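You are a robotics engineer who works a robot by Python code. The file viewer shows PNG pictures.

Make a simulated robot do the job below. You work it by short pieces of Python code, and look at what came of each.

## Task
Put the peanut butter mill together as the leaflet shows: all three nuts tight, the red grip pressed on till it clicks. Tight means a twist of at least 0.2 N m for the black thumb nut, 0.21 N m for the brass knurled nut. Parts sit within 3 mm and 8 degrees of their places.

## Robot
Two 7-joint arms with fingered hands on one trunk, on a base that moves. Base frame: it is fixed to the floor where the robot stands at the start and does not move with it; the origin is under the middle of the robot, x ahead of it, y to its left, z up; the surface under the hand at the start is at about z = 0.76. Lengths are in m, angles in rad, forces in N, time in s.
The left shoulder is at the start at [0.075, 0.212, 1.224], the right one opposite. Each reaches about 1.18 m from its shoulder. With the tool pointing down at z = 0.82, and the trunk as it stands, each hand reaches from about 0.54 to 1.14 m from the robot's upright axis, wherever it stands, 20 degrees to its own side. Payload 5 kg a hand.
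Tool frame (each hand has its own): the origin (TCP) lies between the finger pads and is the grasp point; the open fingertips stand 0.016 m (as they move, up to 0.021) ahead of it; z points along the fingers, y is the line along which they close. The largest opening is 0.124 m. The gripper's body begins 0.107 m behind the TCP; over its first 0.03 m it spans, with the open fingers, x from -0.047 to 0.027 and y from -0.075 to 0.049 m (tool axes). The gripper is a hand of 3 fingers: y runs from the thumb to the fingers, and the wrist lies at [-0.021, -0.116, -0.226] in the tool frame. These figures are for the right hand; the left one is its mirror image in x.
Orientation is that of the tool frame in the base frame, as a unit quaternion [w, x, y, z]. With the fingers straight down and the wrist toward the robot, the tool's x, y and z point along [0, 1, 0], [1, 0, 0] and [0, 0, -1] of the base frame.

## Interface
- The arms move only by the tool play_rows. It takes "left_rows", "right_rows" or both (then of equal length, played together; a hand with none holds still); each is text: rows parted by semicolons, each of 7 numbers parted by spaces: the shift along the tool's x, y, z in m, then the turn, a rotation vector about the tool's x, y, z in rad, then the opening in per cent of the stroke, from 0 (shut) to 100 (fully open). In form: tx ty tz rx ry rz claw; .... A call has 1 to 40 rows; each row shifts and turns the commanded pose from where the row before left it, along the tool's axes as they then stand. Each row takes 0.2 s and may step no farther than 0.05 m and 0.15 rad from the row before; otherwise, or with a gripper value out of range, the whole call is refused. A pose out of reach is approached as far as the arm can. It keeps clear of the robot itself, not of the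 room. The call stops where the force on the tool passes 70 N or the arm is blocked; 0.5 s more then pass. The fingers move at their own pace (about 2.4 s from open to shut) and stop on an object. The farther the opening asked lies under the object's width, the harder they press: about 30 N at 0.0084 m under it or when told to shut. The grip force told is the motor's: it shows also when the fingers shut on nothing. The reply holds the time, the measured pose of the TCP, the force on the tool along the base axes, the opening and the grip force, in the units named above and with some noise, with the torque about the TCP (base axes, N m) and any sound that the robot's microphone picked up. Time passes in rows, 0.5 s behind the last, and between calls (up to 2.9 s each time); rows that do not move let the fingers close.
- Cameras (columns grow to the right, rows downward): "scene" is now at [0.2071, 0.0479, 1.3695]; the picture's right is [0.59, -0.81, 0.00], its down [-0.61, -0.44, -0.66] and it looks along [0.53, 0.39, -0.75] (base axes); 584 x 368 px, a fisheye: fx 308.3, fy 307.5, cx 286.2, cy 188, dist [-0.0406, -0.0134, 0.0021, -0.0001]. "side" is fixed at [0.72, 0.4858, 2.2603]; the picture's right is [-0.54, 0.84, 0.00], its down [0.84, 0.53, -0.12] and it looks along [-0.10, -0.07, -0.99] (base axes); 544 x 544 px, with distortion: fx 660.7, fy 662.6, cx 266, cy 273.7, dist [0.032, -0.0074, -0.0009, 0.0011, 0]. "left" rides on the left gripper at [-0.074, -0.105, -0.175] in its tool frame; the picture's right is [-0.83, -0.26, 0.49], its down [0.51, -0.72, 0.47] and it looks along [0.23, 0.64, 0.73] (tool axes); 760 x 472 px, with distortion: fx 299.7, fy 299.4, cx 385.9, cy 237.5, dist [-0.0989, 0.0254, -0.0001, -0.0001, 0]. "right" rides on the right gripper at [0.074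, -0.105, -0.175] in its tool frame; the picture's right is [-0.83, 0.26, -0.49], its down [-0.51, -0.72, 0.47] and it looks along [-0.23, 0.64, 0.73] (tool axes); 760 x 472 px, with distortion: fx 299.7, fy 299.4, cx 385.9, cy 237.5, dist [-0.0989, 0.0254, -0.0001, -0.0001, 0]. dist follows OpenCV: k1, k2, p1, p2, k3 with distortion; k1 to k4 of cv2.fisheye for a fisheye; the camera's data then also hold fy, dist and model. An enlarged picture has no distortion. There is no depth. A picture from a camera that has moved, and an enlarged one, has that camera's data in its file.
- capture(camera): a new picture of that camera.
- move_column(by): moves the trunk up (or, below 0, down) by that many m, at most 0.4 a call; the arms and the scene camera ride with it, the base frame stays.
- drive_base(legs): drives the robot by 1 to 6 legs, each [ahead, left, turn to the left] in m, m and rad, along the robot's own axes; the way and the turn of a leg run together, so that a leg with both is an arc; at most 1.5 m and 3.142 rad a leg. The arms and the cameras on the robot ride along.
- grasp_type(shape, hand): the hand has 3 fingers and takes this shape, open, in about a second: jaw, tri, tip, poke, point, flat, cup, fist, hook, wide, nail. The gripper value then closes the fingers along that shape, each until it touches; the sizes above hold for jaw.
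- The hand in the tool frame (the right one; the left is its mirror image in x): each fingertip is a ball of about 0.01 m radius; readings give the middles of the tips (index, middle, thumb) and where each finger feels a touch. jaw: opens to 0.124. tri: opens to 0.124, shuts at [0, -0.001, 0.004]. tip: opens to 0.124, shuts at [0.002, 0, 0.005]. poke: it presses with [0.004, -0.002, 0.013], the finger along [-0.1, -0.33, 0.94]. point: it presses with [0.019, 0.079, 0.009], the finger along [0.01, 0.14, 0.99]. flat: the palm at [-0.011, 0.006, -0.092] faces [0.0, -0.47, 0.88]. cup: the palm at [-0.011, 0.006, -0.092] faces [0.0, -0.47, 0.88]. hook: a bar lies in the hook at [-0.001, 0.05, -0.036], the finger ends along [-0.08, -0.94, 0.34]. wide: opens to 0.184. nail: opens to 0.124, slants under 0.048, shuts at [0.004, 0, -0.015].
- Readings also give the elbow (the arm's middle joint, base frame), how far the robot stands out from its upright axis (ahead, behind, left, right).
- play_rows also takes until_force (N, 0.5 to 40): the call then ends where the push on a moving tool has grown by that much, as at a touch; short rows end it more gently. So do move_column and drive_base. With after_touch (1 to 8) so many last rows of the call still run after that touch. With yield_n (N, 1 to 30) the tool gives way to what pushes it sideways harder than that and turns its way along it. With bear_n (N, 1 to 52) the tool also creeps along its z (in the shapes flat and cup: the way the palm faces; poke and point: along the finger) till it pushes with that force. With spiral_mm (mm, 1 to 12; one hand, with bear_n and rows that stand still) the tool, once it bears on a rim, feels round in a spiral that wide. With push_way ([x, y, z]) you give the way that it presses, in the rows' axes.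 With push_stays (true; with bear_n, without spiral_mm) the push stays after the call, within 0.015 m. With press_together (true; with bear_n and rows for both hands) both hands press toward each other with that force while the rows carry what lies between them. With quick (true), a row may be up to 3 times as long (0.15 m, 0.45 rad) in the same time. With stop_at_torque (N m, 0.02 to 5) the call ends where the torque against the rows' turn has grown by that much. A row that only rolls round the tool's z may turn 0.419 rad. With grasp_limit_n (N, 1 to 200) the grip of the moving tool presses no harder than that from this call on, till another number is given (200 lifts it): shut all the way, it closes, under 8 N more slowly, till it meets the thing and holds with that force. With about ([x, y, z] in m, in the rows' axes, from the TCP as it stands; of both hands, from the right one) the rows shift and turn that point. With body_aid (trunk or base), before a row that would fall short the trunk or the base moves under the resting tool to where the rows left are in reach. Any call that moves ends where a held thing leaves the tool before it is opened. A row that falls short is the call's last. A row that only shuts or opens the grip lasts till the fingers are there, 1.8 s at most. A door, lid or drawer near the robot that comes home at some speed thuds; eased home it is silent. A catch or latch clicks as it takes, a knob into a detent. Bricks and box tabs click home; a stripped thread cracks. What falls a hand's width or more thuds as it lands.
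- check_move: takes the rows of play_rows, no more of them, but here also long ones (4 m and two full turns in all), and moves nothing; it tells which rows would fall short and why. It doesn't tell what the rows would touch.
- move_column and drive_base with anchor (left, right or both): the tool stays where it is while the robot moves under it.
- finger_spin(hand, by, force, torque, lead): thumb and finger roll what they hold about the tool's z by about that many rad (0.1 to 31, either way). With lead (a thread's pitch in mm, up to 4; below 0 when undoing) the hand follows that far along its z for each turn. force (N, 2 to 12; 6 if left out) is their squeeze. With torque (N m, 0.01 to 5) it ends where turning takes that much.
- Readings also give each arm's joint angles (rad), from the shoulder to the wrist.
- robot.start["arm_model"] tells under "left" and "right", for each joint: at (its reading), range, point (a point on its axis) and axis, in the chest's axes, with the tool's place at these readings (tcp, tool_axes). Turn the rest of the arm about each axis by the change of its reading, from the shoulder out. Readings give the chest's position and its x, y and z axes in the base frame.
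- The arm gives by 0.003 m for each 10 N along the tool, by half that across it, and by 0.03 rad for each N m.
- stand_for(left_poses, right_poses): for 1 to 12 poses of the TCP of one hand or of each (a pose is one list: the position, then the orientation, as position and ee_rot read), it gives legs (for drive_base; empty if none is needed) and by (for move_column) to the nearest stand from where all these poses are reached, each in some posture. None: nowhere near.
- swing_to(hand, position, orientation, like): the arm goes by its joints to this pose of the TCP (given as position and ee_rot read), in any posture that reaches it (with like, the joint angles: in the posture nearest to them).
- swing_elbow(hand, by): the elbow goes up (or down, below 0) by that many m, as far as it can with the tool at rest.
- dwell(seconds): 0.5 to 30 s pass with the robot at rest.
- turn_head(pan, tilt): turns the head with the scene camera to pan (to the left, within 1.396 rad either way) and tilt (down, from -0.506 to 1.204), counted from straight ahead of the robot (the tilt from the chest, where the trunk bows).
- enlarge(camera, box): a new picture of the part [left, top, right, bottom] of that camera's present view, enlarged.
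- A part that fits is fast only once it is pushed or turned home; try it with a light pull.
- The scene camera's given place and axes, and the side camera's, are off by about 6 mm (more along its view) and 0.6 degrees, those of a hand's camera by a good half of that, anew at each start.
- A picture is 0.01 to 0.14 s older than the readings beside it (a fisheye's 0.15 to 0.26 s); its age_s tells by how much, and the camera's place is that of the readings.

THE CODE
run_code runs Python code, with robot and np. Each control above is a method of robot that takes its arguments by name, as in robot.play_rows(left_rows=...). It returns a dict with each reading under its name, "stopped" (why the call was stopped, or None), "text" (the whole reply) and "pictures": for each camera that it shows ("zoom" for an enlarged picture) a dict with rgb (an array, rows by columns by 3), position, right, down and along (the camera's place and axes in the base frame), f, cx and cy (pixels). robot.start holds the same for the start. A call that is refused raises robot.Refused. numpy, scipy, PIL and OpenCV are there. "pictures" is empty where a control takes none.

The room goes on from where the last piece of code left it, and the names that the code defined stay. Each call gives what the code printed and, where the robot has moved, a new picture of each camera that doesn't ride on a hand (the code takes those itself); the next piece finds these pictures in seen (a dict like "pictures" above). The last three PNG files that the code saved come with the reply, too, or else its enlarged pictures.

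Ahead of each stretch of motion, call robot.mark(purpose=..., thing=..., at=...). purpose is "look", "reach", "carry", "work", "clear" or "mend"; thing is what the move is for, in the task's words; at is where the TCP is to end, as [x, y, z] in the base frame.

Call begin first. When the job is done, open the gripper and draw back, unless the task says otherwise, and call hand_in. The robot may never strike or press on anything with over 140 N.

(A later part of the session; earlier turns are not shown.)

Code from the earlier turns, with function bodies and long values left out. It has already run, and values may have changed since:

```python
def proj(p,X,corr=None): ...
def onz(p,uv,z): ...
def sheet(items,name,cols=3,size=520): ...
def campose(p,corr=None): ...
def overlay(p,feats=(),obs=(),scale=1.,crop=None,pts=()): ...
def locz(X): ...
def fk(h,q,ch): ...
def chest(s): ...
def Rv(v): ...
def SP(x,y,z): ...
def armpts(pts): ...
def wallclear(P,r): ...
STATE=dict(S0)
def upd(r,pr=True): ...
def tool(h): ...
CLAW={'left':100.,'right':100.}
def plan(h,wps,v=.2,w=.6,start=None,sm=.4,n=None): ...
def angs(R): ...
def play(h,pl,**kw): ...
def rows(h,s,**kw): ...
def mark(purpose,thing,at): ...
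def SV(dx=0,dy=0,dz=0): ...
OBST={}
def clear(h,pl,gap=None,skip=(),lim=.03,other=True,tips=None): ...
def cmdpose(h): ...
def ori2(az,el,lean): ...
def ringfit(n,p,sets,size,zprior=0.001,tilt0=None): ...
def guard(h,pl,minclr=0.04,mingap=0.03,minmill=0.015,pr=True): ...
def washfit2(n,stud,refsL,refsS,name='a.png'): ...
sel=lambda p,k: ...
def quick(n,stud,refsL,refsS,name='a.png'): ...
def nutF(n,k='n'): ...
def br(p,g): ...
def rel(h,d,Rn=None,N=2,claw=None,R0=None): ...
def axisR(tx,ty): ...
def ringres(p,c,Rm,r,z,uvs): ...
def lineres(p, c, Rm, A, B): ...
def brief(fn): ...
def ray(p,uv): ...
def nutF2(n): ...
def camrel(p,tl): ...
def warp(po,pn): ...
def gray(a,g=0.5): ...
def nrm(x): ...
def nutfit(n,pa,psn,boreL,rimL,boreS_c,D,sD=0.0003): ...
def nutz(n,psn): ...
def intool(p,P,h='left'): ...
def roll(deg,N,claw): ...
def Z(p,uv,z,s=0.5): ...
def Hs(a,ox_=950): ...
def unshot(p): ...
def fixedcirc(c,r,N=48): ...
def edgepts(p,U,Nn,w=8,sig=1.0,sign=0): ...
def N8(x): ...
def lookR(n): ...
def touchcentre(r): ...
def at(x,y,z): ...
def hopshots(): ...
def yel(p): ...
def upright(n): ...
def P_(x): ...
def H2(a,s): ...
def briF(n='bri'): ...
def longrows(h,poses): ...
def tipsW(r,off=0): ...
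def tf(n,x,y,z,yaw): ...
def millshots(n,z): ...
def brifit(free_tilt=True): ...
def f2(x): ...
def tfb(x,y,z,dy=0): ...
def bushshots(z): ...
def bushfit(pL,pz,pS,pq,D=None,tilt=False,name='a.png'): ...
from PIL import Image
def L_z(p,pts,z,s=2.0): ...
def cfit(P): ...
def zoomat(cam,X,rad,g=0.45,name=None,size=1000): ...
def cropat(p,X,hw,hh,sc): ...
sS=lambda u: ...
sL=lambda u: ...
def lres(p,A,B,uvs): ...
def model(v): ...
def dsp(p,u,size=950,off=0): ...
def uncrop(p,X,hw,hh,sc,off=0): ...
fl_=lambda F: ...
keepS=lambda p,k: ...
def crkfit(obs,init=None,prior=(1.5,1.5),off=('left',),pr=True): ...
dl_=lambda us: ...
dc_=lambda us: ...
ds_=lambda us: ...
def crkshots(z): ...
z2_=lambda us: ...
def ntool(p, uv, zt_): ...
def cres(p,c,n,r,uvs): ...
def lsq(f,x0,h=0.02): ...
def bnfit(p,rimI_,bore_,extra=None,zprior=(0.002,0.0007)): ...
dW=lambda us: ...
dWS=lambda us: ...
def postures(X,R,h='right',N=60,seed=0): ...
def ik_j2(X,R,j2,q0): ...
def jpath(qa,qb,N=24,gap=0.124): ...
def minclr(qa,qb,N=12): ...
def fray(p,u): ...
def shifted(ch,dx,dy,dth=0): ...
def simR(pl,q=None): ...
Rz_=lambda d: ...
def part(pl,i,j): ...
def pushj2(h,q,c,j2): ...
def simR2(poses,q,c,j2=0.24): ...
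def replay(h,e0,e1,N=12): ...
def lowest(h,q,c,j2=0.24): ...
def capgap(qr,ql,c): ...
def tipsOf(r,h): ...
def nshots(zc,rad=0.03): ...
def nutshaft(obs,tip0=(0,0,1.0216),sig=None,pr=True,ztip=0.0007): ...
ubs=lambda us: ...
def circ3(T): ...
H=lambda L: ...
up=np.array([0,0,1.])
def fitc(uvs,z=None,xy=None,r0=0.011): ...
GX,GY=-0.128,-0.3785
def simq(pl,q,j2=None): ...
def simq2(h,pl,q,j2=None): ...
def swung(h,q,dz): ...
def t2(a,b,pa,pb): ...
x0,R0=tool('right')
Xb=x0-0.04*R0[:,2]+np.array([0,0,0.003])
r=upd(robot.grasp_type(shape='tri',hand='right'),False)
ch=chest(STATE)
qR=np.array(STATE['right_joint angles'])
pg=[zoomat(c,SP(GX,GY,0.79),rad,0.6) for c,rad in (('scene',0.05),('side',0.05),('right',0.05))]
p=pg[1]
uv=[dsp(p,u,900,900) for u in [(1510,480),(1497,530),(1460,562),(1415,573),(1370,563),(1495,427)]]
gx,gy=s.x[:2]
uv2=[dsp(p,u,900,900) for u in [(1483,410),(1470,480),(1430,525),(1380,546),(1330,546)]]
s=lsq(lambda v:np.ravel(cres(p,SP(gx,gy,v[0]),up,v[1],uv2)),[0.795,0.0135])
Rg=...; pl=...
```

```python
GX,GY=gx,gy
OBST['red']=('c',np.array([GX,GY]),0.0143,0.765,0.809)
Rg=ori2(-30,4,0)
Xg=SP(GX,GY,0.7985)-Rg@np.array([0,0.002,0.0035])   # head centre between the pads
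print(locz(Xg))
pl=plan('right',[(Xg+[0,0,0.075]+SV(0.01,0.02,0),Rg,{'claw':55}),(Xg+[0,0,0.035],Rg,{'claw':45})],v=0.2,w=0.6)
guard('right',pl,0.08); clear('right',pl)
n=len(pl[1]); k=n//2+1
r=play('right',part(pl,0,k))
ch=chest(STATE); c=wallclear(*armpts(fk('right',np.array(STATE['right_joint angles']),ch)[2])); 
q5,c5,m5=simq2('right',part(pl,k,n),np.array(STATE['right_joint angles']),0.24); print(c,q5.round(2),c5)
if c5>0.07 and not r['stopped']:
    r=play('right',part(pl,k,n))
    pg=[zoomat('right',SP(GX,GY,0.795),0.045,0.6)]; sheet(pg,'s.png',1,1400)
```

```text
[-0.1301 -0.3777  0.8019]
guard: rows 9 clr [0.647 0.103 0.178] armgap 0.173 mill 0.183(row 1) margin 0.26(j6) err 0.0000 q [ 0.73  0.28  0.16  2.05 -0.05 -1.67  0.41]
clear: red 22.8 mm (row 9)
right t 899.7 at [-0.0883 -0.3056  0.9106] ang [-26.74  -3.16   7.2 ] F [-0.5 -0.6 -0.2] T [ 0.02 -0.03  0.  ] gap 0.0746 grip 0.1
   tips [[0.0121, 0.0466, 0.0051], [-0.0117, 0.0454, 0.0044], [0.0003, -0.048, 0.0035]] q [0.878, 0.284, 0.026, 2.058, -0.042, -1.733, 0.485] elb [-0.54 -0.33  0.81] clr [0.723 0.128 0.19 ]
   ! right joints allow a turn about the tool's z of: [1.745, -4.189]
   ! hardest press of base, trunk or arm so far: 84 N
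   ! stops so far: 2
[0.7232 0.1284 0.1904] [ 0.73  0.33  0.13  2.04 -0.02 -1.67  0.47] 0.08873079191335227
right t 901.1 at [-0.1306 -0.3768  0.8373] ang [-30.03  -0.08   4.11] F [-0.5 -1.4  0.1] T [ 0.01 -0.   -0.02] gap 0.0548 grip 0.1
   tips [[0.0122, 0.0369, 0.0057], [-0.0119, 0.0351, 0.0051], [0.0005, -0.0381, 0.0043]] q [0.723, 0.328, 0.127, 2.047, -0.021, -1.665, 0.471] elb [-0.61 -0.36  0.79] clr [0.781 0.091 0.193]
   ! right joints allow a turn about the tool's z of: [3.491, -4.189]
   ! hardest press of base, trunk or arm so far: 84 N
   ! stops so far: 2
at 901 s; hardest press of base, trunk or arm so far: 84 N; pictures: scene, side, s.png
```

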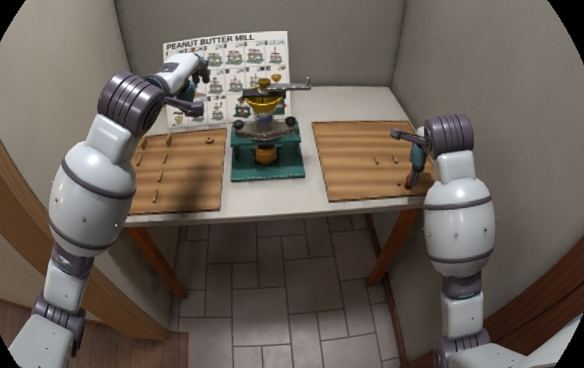

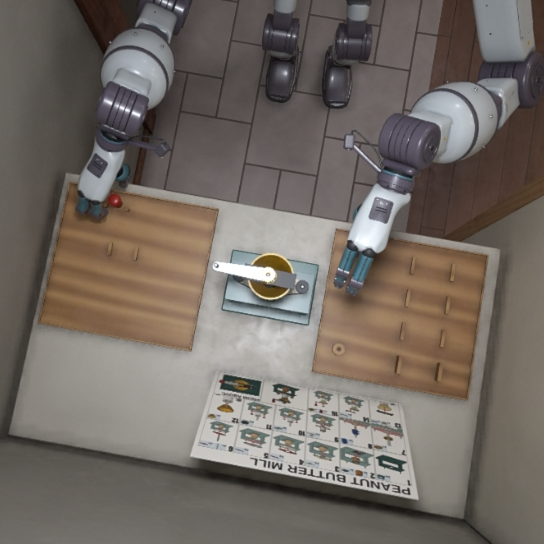

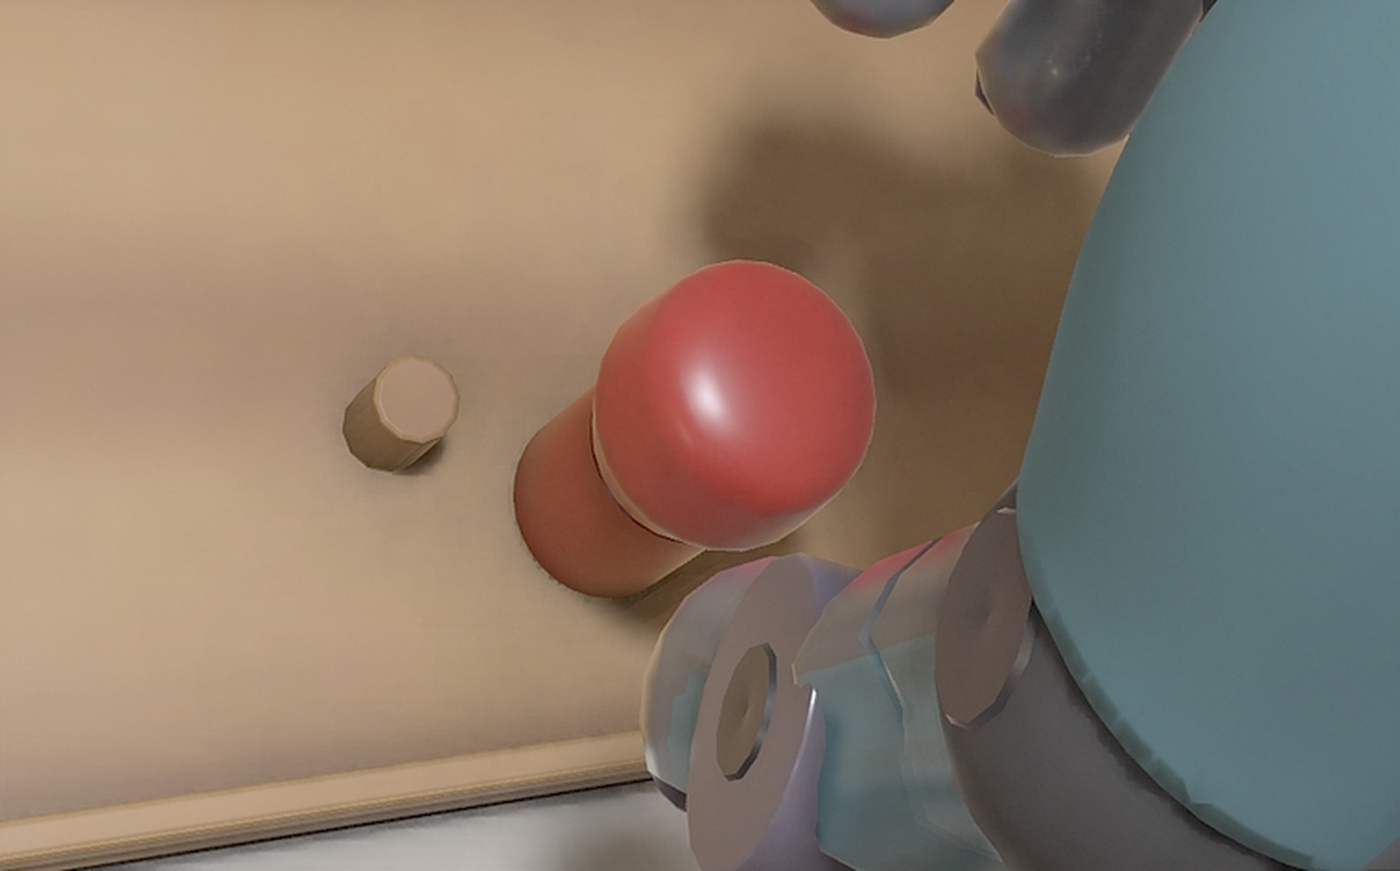

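```python
p=pg[0]
D=lambda L,size=1400,off=0,pp=None:[dsp(pp or p,u,size,off) for u in L]
foot=D([(519,462),(514,495),(521,535),(545,570),(580,593),(610,598)])
htop=D([(700,268),(742,260),(795,272),(840,308),(868,360),(876,405),(864,458)])
hlow=D([(601,372),(595,410),(605,455),(635,502),(680,538),(720,550),(750,550)])
def gripfit(obs,c0,n0=(0,0,1.),free_tilt=False,zprior=None,sig=(0.003,0.003,0.0007)):
    RS={'foot':(0.0005,0.0112),'groove':(0.0208,0.0111),'hlow':(0.029,0.0143),'htop':(0.0391,0.0136)}
    def un(v):
        n=np.array(n0)+np.r_[v[3:5]*0.01745,0]; return c0+v[:3]*1e-3,n/np.linalg.norm(n)
    def f(v):
        c,n=un(v); out=[]
        for p_,k,uv in obs:
            kk=p_['f']/np.linalg.norm(campose(p_)[1]-c)*1e-3
            out.append(np.ravel(cres(p_,c+RS[k][0]*n,n,RS[k][1],uv))/kk/0.15)
        out.append(v[:3]*1e-3/np.array(sig)); out.append(v[3:5]/(5 if free_tilt else 0.05))
        return np.concatenate(out)
    s=lsq(f,np.zeros(5)); print(s.x.round(2),(s.fun*0.15).round(2)); return un(s.x)
c,n=gripfit([(p,'foot',foot),(p,'htop',htop),(p,'hlow',hlow)],SP(GX,GY,0.7658))
x,R=tool('right'); print(locz(c),'head centre in tool',R.T@(c+[0,0,0.033]-x))
xc,Rc=cmdpose('right'); print(locz(x),locz(xc))
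```

```text
[-0.7  -0.22  1.52  0.01 -0.01] [-0.05  0.03  0.25  0.16  0.1  -0.06 -0.03 -0.09  0.2   0.27  0.09  0.04 -0.21 -0.32  0.11  0.13 -0.06  0.   -0.04  0.02 -0.04 -0.01  0.33  0.04 -0.03]
[-0.1289 -0.3787  0.7673] head centre in tool [-0.0008 -0.0003  0.037 ]
[-0.1306 -0.3768  0.8373] [-0.1304 -0.3785  0.8364]
at 901 s; hardest press of base, trunk or arm so far: 84 N; pictures: scene, side
```

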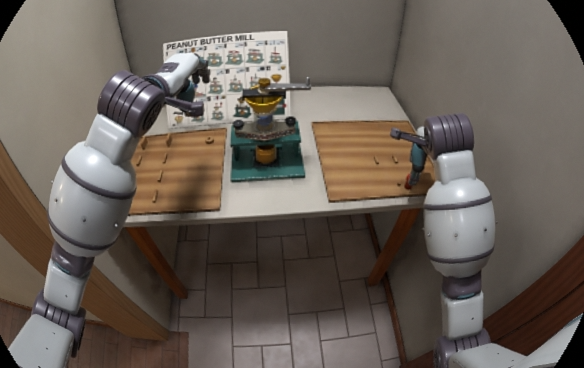

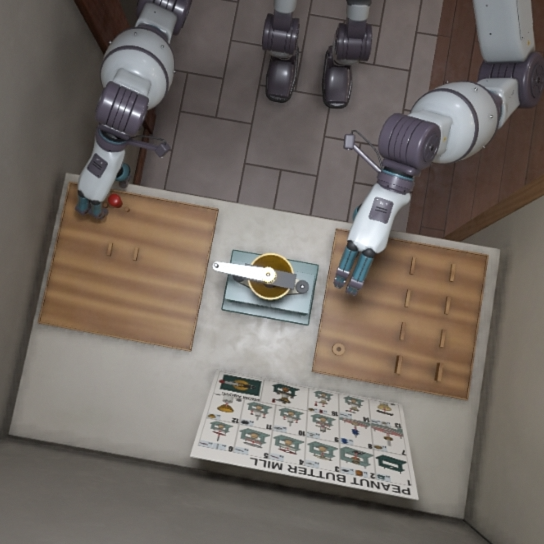

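```python
d=np.array([-0.0008,-0.001,0.0327])
s=['%.5f %.5f %.5f 0 0 0 %g'%(*(d*w),c_) for w,c_ in ((0.4,42),(0.35,38),(0.25,34))]+['0 0 0 0 0 0 34']
r=rows('right',';'.join(s),until_force=4)
p=zoomat('right',SP(GX,GY,0.79),0.04,0.6)
if not r['stopped']:
    r=rows('right','0 0 0 0 0 0 0;0 0 0 0 0 0 0;0 0 0 0 0 0 0;0 0 0 0 0 0 0',grasp_limit_n=25); CLAW['right']=0
p2=zoomat('right',SP(GX,GY,0.79),0.04,0.6)
sheet([p,p2],'s.png',2,950)
```

```text
right t 903.0 at [-0.1295 -0.3779  0.8039] ang [-30.01   0.05   4.09] F [ 0.1  0.3 -0.5] T [ 0.03 -0.    0.01] gap 0.0429 grip 0.1
   tips [[0.0119, 0.0306, 0.005], [-0.0125, 0.0312, 0.0052], [0.0, -0.0325, 0.0046]] q [0.684, 0.314, 0.124, 2.012, -0.035, -1.592, 0.483] elb [-0.63 -0.35  0.78] clr [0.781 0.094 0.18 ]
   ! right joints allow a turn about the tool's z of: [3.491, -4.189]
   ! hardest press of base, trunk or arm so far: 84 N
   ! stops so far: 2
right t 905.6 at [-0.1294 -0.378   0.8043] ang [-30.02   0.05   4.13] F [ 0.1 -0.6  0.4] T [ 0.01 -0.03 -0.05] gap 0.0173 grip 23.4
   tips [[0.0132, 0.0183, 0.0063], [-0.0119, 0.0173, 0.0054], [-0.0001, -0.0196, 0.0029]] q [0.684, 0.314, 0.124, 2.012, -0.035, -1.592, 0.483] elb [-0.63 -0.35  0.78] clr [0.781 0.094 0.181]
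   ! left_mean force: [0.05, 0.16, 0.03]
   ! right_mean force: [0.11, -0.06, 0.28]
   ! right_touch: [[0.0092, 0.0126, 0.0063], [-0.0075, 0.0127, 0.0055], [0.0003, -0.0117, 0.0042]]
   ! right joints allow a turn about the tool's z of: [3.491, -4.189]
   ! hardest press of base, trunk or arm so far: 84 N
   ! stops so far: 2
at 906 s; hardest press of base, trunk or arm so far: 84 N; pictures: scene, side, s.png
```

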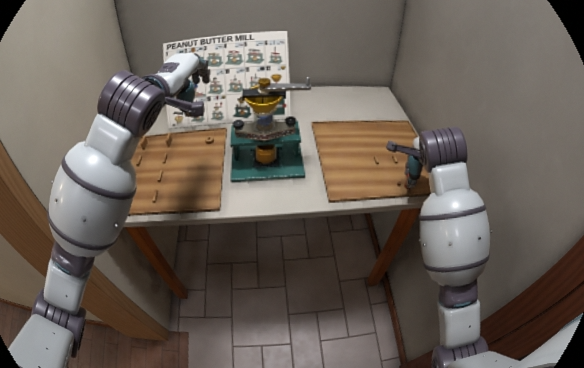

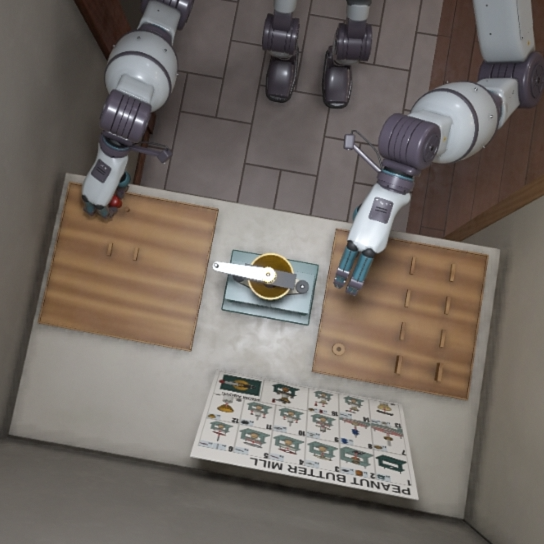

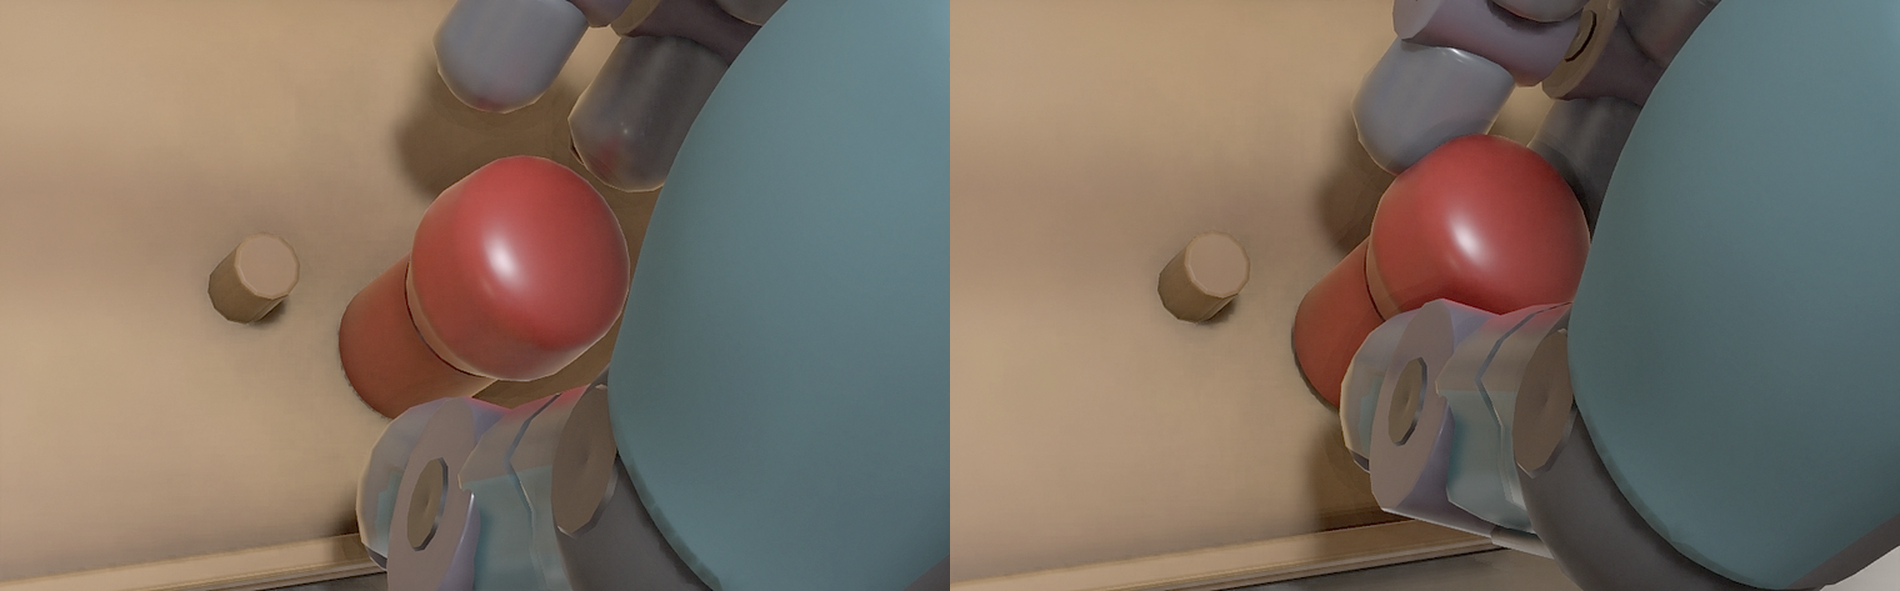

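```python
x,R=tool('right'); ch=chest(STATE); qR=np.array(STATE['right_joint angles'])
gc_t=R.T@(c-x)+np.array([0,0.001,0]); gn_t=R.T@up; print(gc_t,gn_t)
PIN=SP(0.0005,-0.1048,1.0285)
OBST.pop('red',None)
for yaw in (10,20,30):
    Rp=ori2(yaw,4,0)
    Xh=PIN+[0,0,0.016]-Rp@gc_t
    pl=plan('right',[(x+[0,0,0.04],R,{'v':0.12}),(SP(-0.04,-0.19,1.05),ori2(yaw-5,4,0),{}),(Xh,Rp,{'v':0.12})],v=0.21,w=0.6)
    print(yaw,locz(Xh))
    try: guard('right',pl,0.07)
    except AssertionError as e: print(e)
    print([np.round(locz(a[0]+a[1]@gc_t),3).tolist() for a in pl[1][-8:]])
```

```text
[-0.0004 -0.0009  0.0369] [-0.0008  0.0721 -0.9974]
10 [-0.0013 -0.1047  1.0814]
guard: rows 15 clr [0.601 0.091 0.184] armgap 0.167 mill 0.220(row 15) margin 0.11(j6) err 0.0000 q [ 1.37  0.17 -0.2   1.78  0.28 -1.88  0.17]
[[-0.061, -0.238, 0.961], [-0.048, -0.211, 0.99], [-0.037, -0.187, 1.011], [-0.027, -0.166, 1.022], [-0.018, -0.146, 1.029], [-0.009, -0.126, 1.037], [-0.002, -0.11, 1.042], [0.0, -0.105, 1.044]]
20 [-0.0012 -0.105   1.0814]
guard: rows 15 clr [0.622 0.091 0.184] armgap 0.165 mill 0.225(row 15) margin 0.14(j6) err 0.0000 q [ 1.37  0.2  -0.18  1.76  0.43 -1.85  0.06]
[[-0.061, -0.237, 0.961], [-0.048, -0.211, 0.99], [-0.037, -0.187, 1.011], [-0.027, -0.166, 1.022], [-0.018, -0.146, 1.029], [-0.009, -0.126, 1.037], [-0.002, -0.11, 1.042], [0.0, -0.105, 1.044]]
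30 [-0.0012 -0.1053  1.0814]
guard: rows 16 clr [0.641 0.09  0.184] armgap 0.153 mill 0.230(row 16) margin 0.16(j6) err 0.0000 q [ 1.39  0.23 -0.17  1.72  0.57 -1.82 -0.07]
[[-0.059, -0.233, 0.966], [-0.048, -0.21, 0.991], [-0.038, -0.188, 1.01], [-0.028, -0.167, 1.022], [-0.019, -0.146, 1.029], [-0.009, -0.126, 1.037], [-0.002, -0.11, 1.042], [0.0, -0.105, 1.044]]
at 906 s; hardest press of base, trunk or arm so far: 84 N; pictures: none, as the robot has not moved
```

```python
Rp=ori2(24,4,0); Xh=PIN+[0,0,0.016]-Rp@gc_t
pl=plan('right',[(x+[0,0,0.04],R,{'v':0.12}),(SP(-0.04,-0.19,1.075),ori2(15,4,0),{}),(Xh,Rp,{'v':0.12})],v=0.21,w=0.6)
guard('right',pl,0.08); print([np.round(locz(a[0]+a[1]@gc_t),3).tolist() for a in pl[1][-6:]])
mark('carry','red grip',Xh)
r=play('right',pl)
r=upd(robot.dwell(seconds=0.5),False); print(r['right_mean force'],r['right_touch'])
Xv=PIN+[0,0,0.015]
pv=[zoomat('scene',Xv,0.04,0.5),zoomat('left',Xv,0.04,0.5),zoomat('right',Xv,0.035,0.5),zoomat('side',Xv,0.05,0.7)]
sheet(pv,'s.png',2,950)
```

```text
guard: rows 15 clr [0.63  0.091 0.184] armgap 0.160 mill 0.227(row 15) margin 0.10(j6) err 0.0000 q [ 1.38  0.2  -0.17  1.74  0.48 -1.84  0.  ]
[[-0.04, -0.194, 1.029], [-0.03, -0.171, 1.039], [-0.02, -0.149, 1.041], [-0.01, -0.127, 1.043], [-0.002, -0.111, 1.044], [0.0, -0.105, 1.044]]
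right t 909.1 at [-0.0006 -0.1082  1.0808] ang [23.97 -0.1   3.81] F [-0.4  0.7 -0.8] T [ 0.02 -0.02  0.02] gap 0.0176 grip 25.5
   tips [[0.0132, 0.0183, 0.0063], [-0.0129, 0.018, 0.0049], [-0.0004, -0.019, 0.0029]] q [1.384, 0.255, -0.216, 1.742, 0.534, -1.813, 0.052] elb [-0.37 -0.3   0.96] clr [0.632 0.161 0.202]
   ! right_touch: [[0.0092, 0.0123, 0.0058], [-0.0092, 0.0135, 0.0053], [-0.0002, -0.0116, 0.0039]]
   ! right joints allow a turn about the tool's z of: [0.698, -3.142]
   ! hardest press of base, trunk or arm so far: 84 N
   ! stops so far: 2
[0.07, -0.36, -0.11] [[0.0084, 0.0133, 0.0057], [-0.009, 0.0125, 0.0059], [0.0006, -0.012, 0.0041]]
at 910 s; hardest press of base, trunk or arm so far: 84 N; pictures: scene, side, s.png
```

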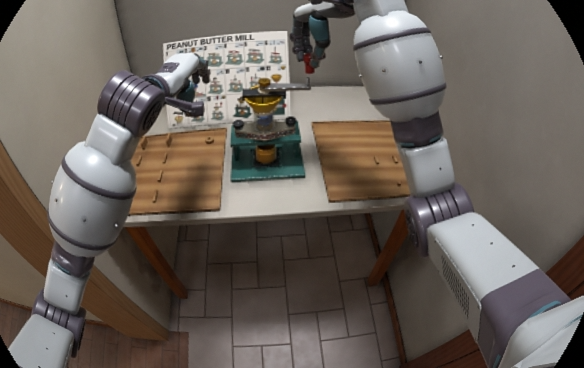

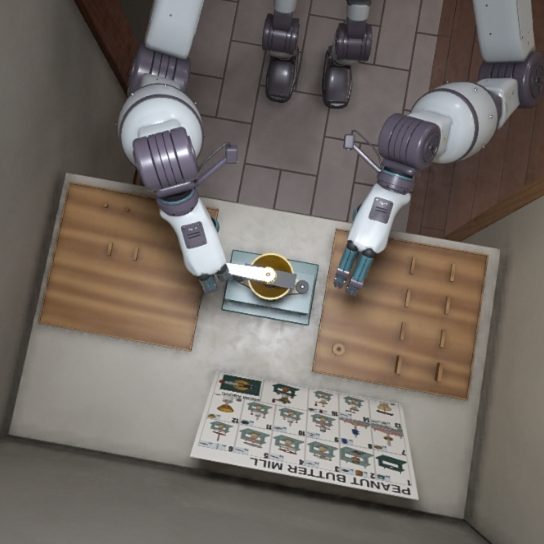

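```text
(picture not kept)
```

```python
def gshots(Xv,rad=0.04):
    ps=[zoomat('scene',Xv,0.04,0.5),zoomat('left',Xv,0.045,0.5),zoomat('right',Xv,0.03,0.5)]
    ims=[]; maps=[]
    for p in ps[:2]:
        u=np.ravel(proj(p,Xv)); k=p['f']/np.linalg.norm(campose(p)[1]-Xv)*(1 if p['cam']=='scene' else 1.45)
        h=rad*k; box=(u[0]-h*0.75,u[1]-h,u[0]+h*0.75,u[1]+h)
        ims.append(Image.fromarray(p['rgb']).transform((900,1200),Image.EXTENT,box,Image.BICUBIC)); maps.append(box)
    W=Image.new('RGB',(1800,1200)); W.paste(ims[0],(0,0)); W.paste(ims[1],(900,0)); W.save('s.png')
    def U(i,L):
        b=maps[i]; return [np.array([b[0]+(u[0]-900*i+0.5)/900*(b[2]-b[0])-0.5,b[1]+(u[1]+0.5)/1200*(b[3]-b[1])-0.5]) for u in L]
    return ps,U
pv,U=gshots(PIN+[0,0,0.012],0.036)
```

```text
at 910 s; hardest press of base, trunk or arm so far: 84 N; pictures: s.png
```

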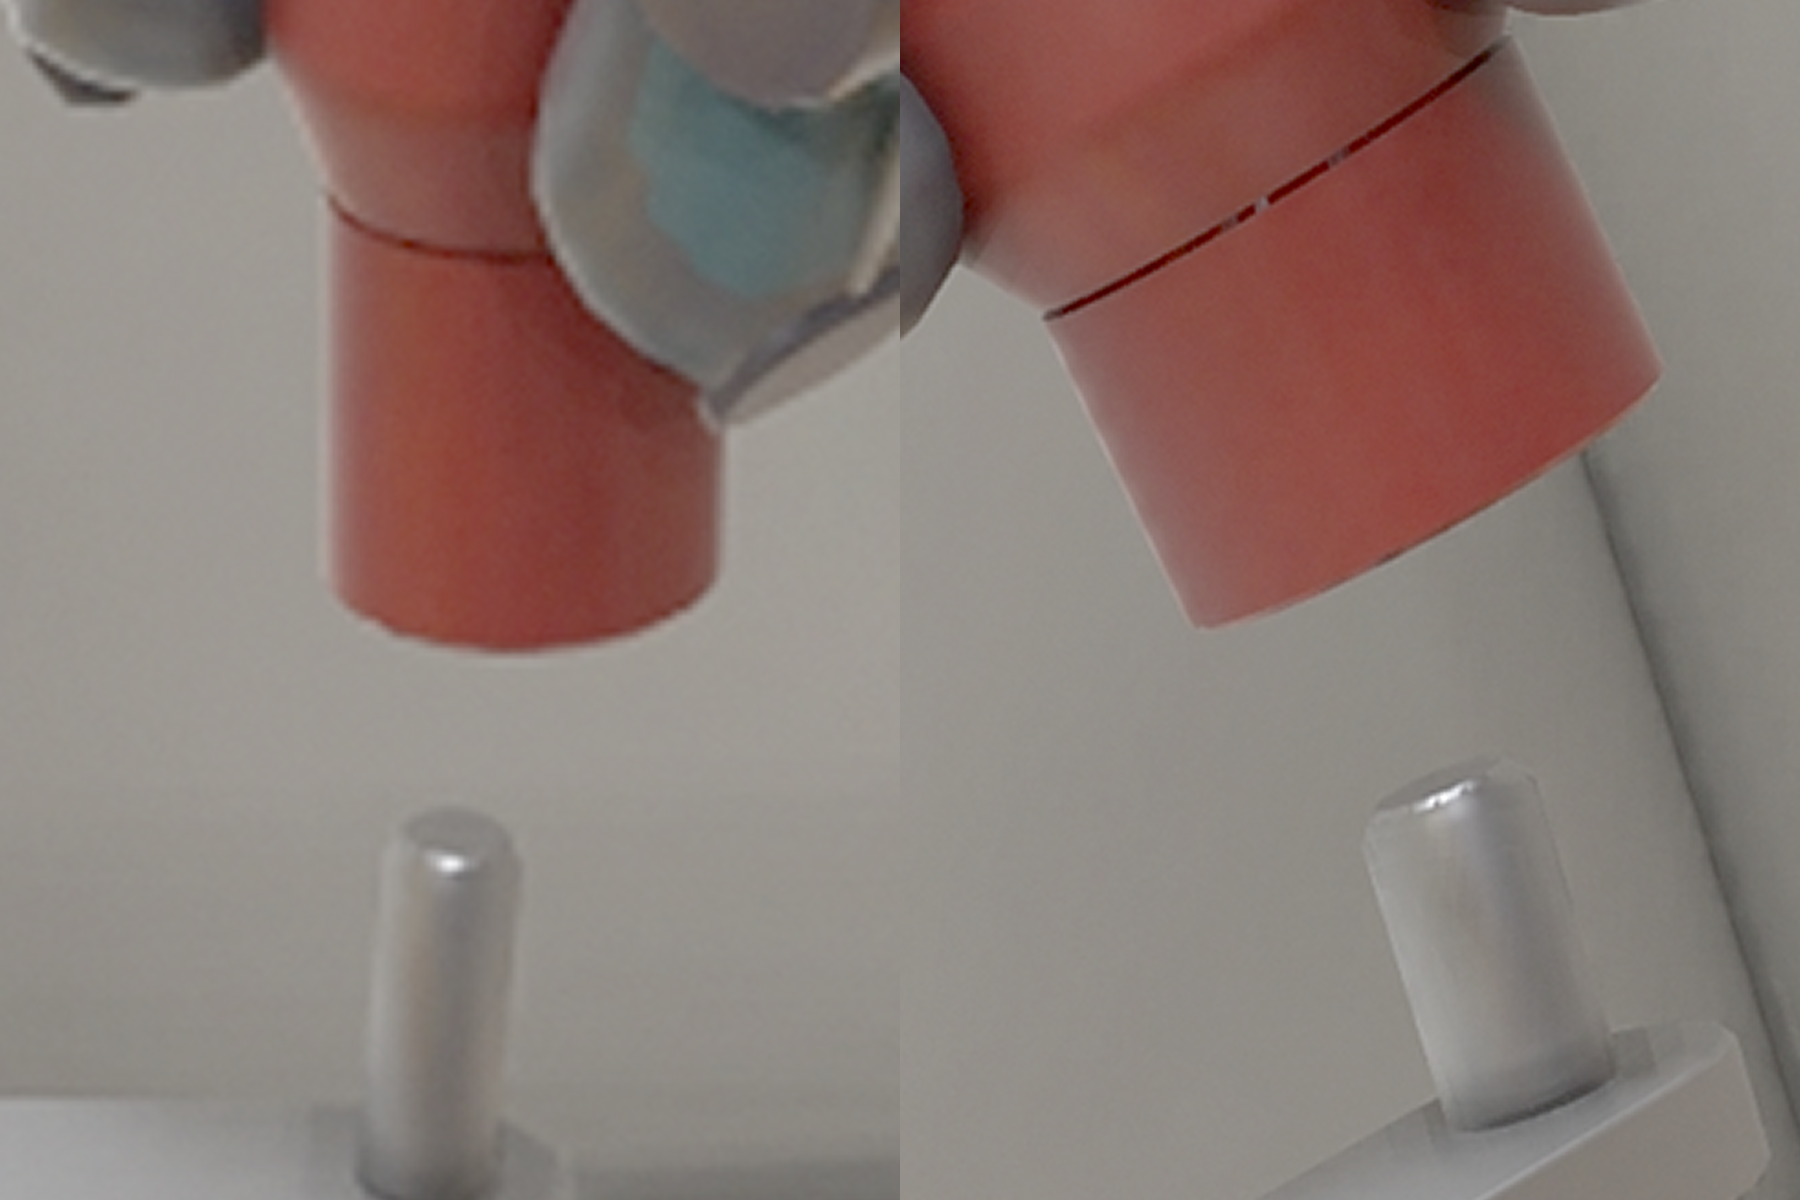

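```python
def rayof(p,u):
    C=campose(p)[1]; X=onz(p,u,C[2]-0.1); d=X-C; return C,d/np.linalg.norm(d)
def gp_fit(obs,c0,T0,pr=True,prT=(1.0,1.0,1.0),fixm=None):
    pics_=[]
    for o in obs:
        if not any(o[0] is q for q in pics_): pics_.append(o[0])
    def nv(a): 
        n=SV(np.tan(np.radians(a[0])),np.tan(np.radians(a[1])),1); return n/np.linalg.norm(n)
    def un(v): return c0+SV(*v[:3])*1e-3,nv(v[3:5]),T0+SV(*v[5:8])*1e-3,nv(v[8:10])
    def f(v):
        c,n,T,m=un(v); out=[]; rg=0.0112+v[10]*1e-3; rp=0.004+v[11]*1e-3
        for p,kind,uvs in obs:
            i=[q is p for q in pics_].index(True); k=p['f']/np.linalg.norm(campose(p)[1]-c)*1e-3
            uvs=[np.array(u)+v[12+2*i:14+2*i]*k for u in uvs]
            if kind in('gs','ps'):
                A,a,r_=(c,n,rg) if kind=='gs' else (T,m,rp); e=[]
                for u in uvs:
                    C,d=rayof(p,u); w=np.cross(d,a); e.append((abs((A-C)@w)/np.linalg.norm(w)-r_)*1e3*k)
            elif kind=='foot': e=cres(p,c+0.0002*n,n,rg-0.0002,uvs)
            elif kind=='groove': e=cres(p,c+0.0208*n,n,rg-0.0001,uvs)
            elif kind=='top': e=np.ravel(proj(p,T))-uvs[0]
            elif kind=='pbase': e=cres(p,T-0.0205*m,m,rp,uvs)
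            elif kind=='htop': e=cres(p,c+0.0391*n,n,0.0136,uvs)
            out.append(np.ravel(e)/k/{'htop':0.4,'groove':0.2}.get(kind,0.12))
        for i,p in enumerate(pics_): out.append(v[12+2*i:14+2*i]/{'scene':1.5,'left':2.5,'right':2,'side':0.1}[p['cam']])
        out.append(v[5:8]/np.array(prT)); out.append(v[10:12]/0.2); out.append([v[3]/10,v[4]/10,v[8]/3,(v[9]+2)/3])
        return np.concatenate(out)
    s=lsq(f,np.zeros(12+2*len(pics_))); c,n,T,m=un(s.x)
    if pr:
        print('res max',np.abs(s.fun).max().round(1),'rms',s.fun.std().round(2),'dr',s.x[10:12].round(2),'offs',s.x[12:].round(1))
        print('foot',locz(c),'tilt',s.x[3:5].round(1),' pin',locz(T),'tilt',s.x[8:10].round(1))
        h_=(c-T)@m; print('foot above pin top %.1f mm; lateral'%(h_*1e3),((locz(c-h_*m)-locz(T))*1e3).round(1))
    return c,n,T,m
ps,pl_,pr_=pv
obs=[(ps,'gs',U(0,[(329,230),(328,400),(328,560),(723,450),(720,560)])),
(ps,'foot',U(0,[(345,605),(400,635),(470,650),(530,652),(600,644),(660,625),(705,597)])),
(ps,'groove',U(0,[(335,205),(380,236),(440,253),(500,259),(545,256)])),
(ps,'top',U(0,[(455,830)])),(ps,'ps',U(0,[(383,870),(372,1000),(362,1130),(521,870),(511,1000),(501,1130)])),
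(pl_,'gs',U(1,[(1050,330),(1120,470),(1190,615),(1517,50),(1590,210),(1660,360)])),
(pl_,'foot',U(1,[(1210,629),(1280,610),(1390,562),(1500,503),(1590,445),(1655,385)])),
(pl_,'groove',U(1,[(1050,318),(1150,270),(1260,205),(1380,133),(1490,55)])),
(pl_,'top',U(1,[(1437,783)])),(pl_,'ps',U(1,[(1367,850),(1405,980),(1445,1110),(1537,790),(1575,920),(1612,1050)]))]
x,R=tool('right')
c,n,T,m=gp_fit(obs,x+R@gc_t,PIN)
def cpts(c,n,r,N=40):
    a=np.cross(n,[1,0,0.]); a/=np.linalg.norm(a); b=np.cross(n,a); return [c+r*(a*np.cos(t)+b*np.sin(t)) for t in np.linspace(0,6.283,N)]
sheet([overlay(pr_,pts=cpts(c,n,0.0112)+cpts(c+0.0208*n,n,0.0111)+cpts(T-0.0205*m,m,0.004,16)+cpts(T,m,0.003,12))],'s.png',1,1400)
```

```text
res max 3.9 rms 1.39 dr [-0.48 -0.12] offs [-1.6 -0.6  0.  -0.9]
foot [-0.0041 -0.1063  1.0447] tilt [6.  0.9]  pin [-0.0025 -0.1037  1.0294] tilt [-0.1 -1.4]
foot above pin top 15.4 mm; lateral [-1.5 -2.3 -0.1]
at 910 s; hardest press of base, trunk or arm so far: 84 N; pictures: s.png
```

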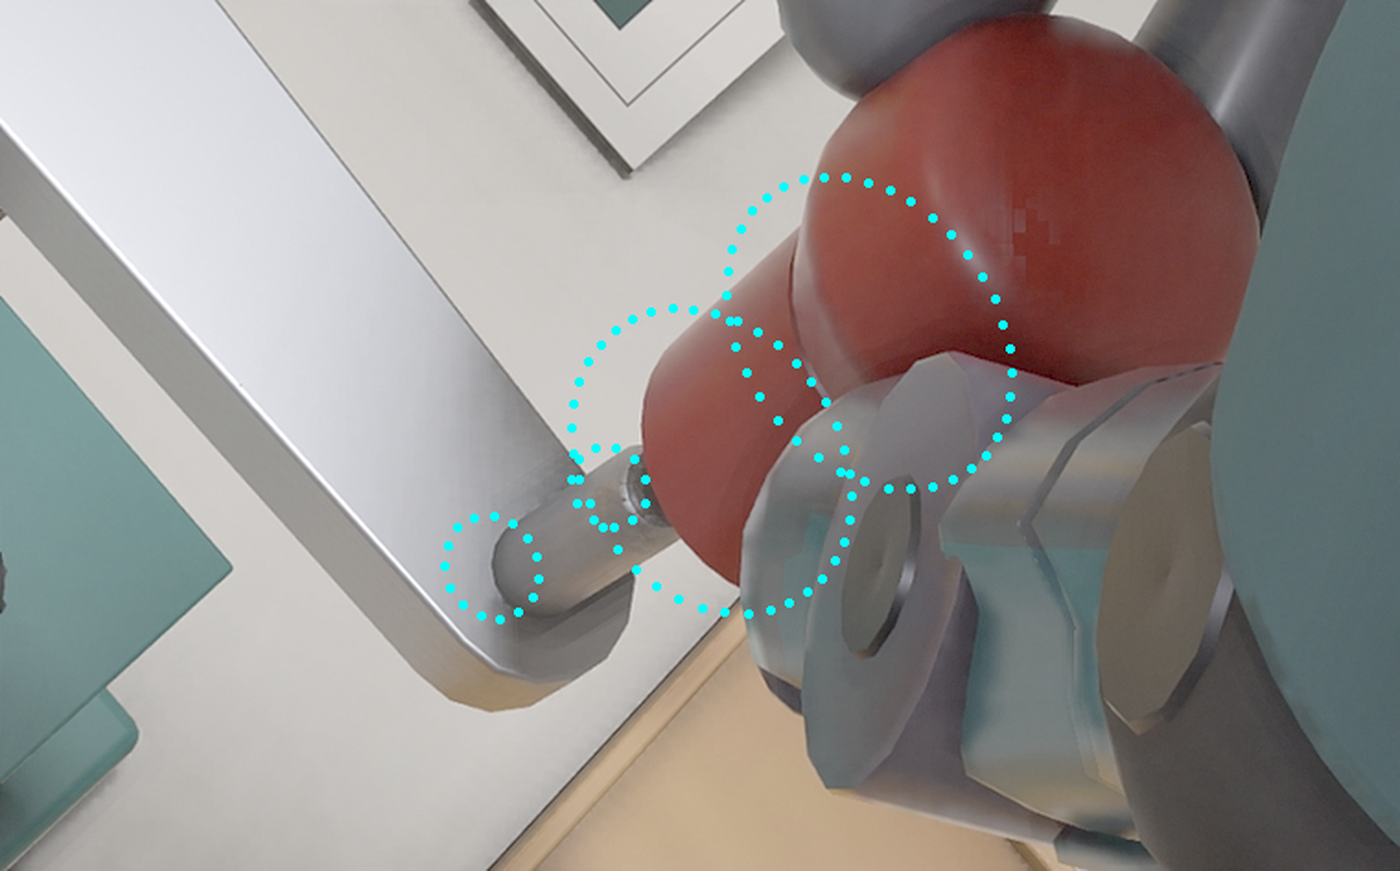

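```python
Dr=lambda L:[dsp(pr_,u,1400,0) for u in L]
obs2=obs+[(pr_,'foot',Dr([(655,365),(643,400),(644,445),(660,500),(690,548),(735,583)])),
(pr_,'groove',Dr([(797,245),(791,285),(800,335),(825,390)])),(pr_,'gs',Dr([(665,352),(730,292),(790,240)])),
(pr_,'pbase',Dr([(500,540),(493,570),(505,600),(535,615)])),(pr_,'ps',Dr([(520,520),(620,452),(565,612),(670,545)])),
(pr_,'htop',Dr([(940,38),(1030,14),(1110,28),(1190,85),(1245,165),(1260,230)]))]
c,n,T,m=gp_fit(obs2,x+R@gc_t,PIN)
print('foot in tool',R.T@(c-x), 'axis in tool',R.T@n, locz(cmdpose('right')[0]), locz(x))
```

```text
res max 4.3 rms 1.34 dr [-0.56 -0.14] offs [-0.4 -1.8  1.5 -3.8 -3.1  0.8]
foot [-0.0045 -0.1075  1.046 ] tilt [5.9 1.4]  pin [-0.003  -0.1047  1.0307] tilt [ 1.6 -2.4]
foot above pin top 15.3 mm; lateral [-1.9 -2.1 -0. ]
foot in tool [ 0.0021 -0.0055  0.0345] axis in tool [-0.0165  0.1705 -0.9852] [-0.0017 -0.1068  1.0808] [-0.0007 -0.1082  1.0808]
at 910 s; hardest press of base, trunk or arm so far: 84 N; pictures: scene, side
```

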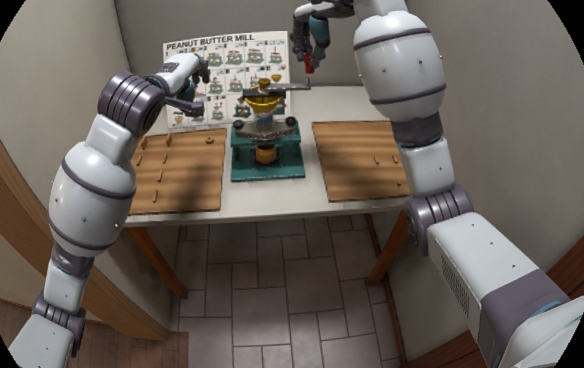

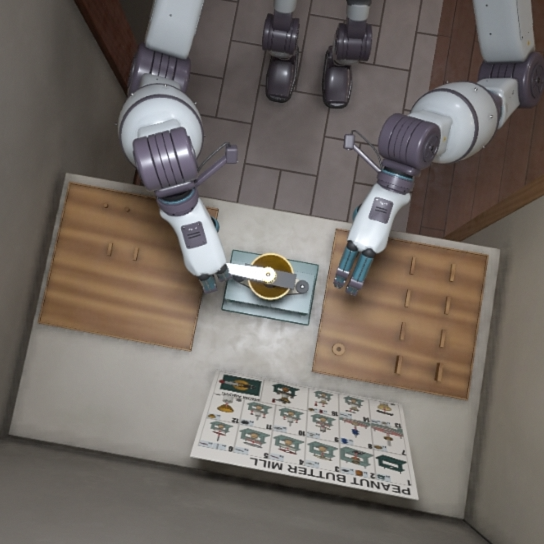

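```python
mt=SV(np.tan(np.radians(0.5)),np.tan(np.radians(-2.0)),1); mt/=np.linalg.norm(mt)
ax=np.cross(n,mt); dR=Rv(ax/np.linalg.norm(ax)*np.arcsin(np.linalg.norm(ax)))
c1=T+0.003*mt+SV(0,0.0002,0)
Xn=c1+dR@(x-c); Rn=dR@R; print(locz(Xn),angs(Rn))
gc_t=R.T@(c-x); gn_t=R.T@n
mark('carry','red grip',Xn)
s=rel('right',Xn-x,Rn,N=4)+['0 0 0 0 0 0 0']*2
r=rows('right',';'.join(s),until_force=3)
pv,U=gshots(PIN+[0,0,0.004],0.034)
```

```text
[-0.0025 -0.1074  1.0686] [23.624  -1.1056 10.1668]
right t 911.0 at [-0.0034 -0.1078  1.0682] ang [23.88 -0.69 10.05] F [ 0.4 -0.2  0.1] T [-0.01  0.02  0.01] gap 0.0179 grip 24.8
   tips [[0.0118, 0.0185, 0.0049], [-0.0128, 0.0178, 0.0036], [0.0002, -0.02, 0.0033]] q [1.304, 0.26, -0.182, 1.817, 0.527, -1.709, 0.047] elb [-0.39 -0.31  0.92] clr [0.642 0.156 0.198]
   ! left_mean force: [0.02, -0.38, 0.02]
   ! right_mean force: [-0.01, 0.65, -0.13]
   ! right_touch: [[0.0075, 0.0135, 0.0051], [-0.009, 0.0127, 0.0048], [-0.001, -0.0114, 0.0048]]
   ! right joints allow a turn about the tool's z of: [1.745, -3.316]
   ! hardest press of base, trunk or arm so far: 84 N
   ! stops so far: 2
at 911 s; hardest press of base, trunk or arm so far: 84 N; pictures: scene, side, s.png
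```

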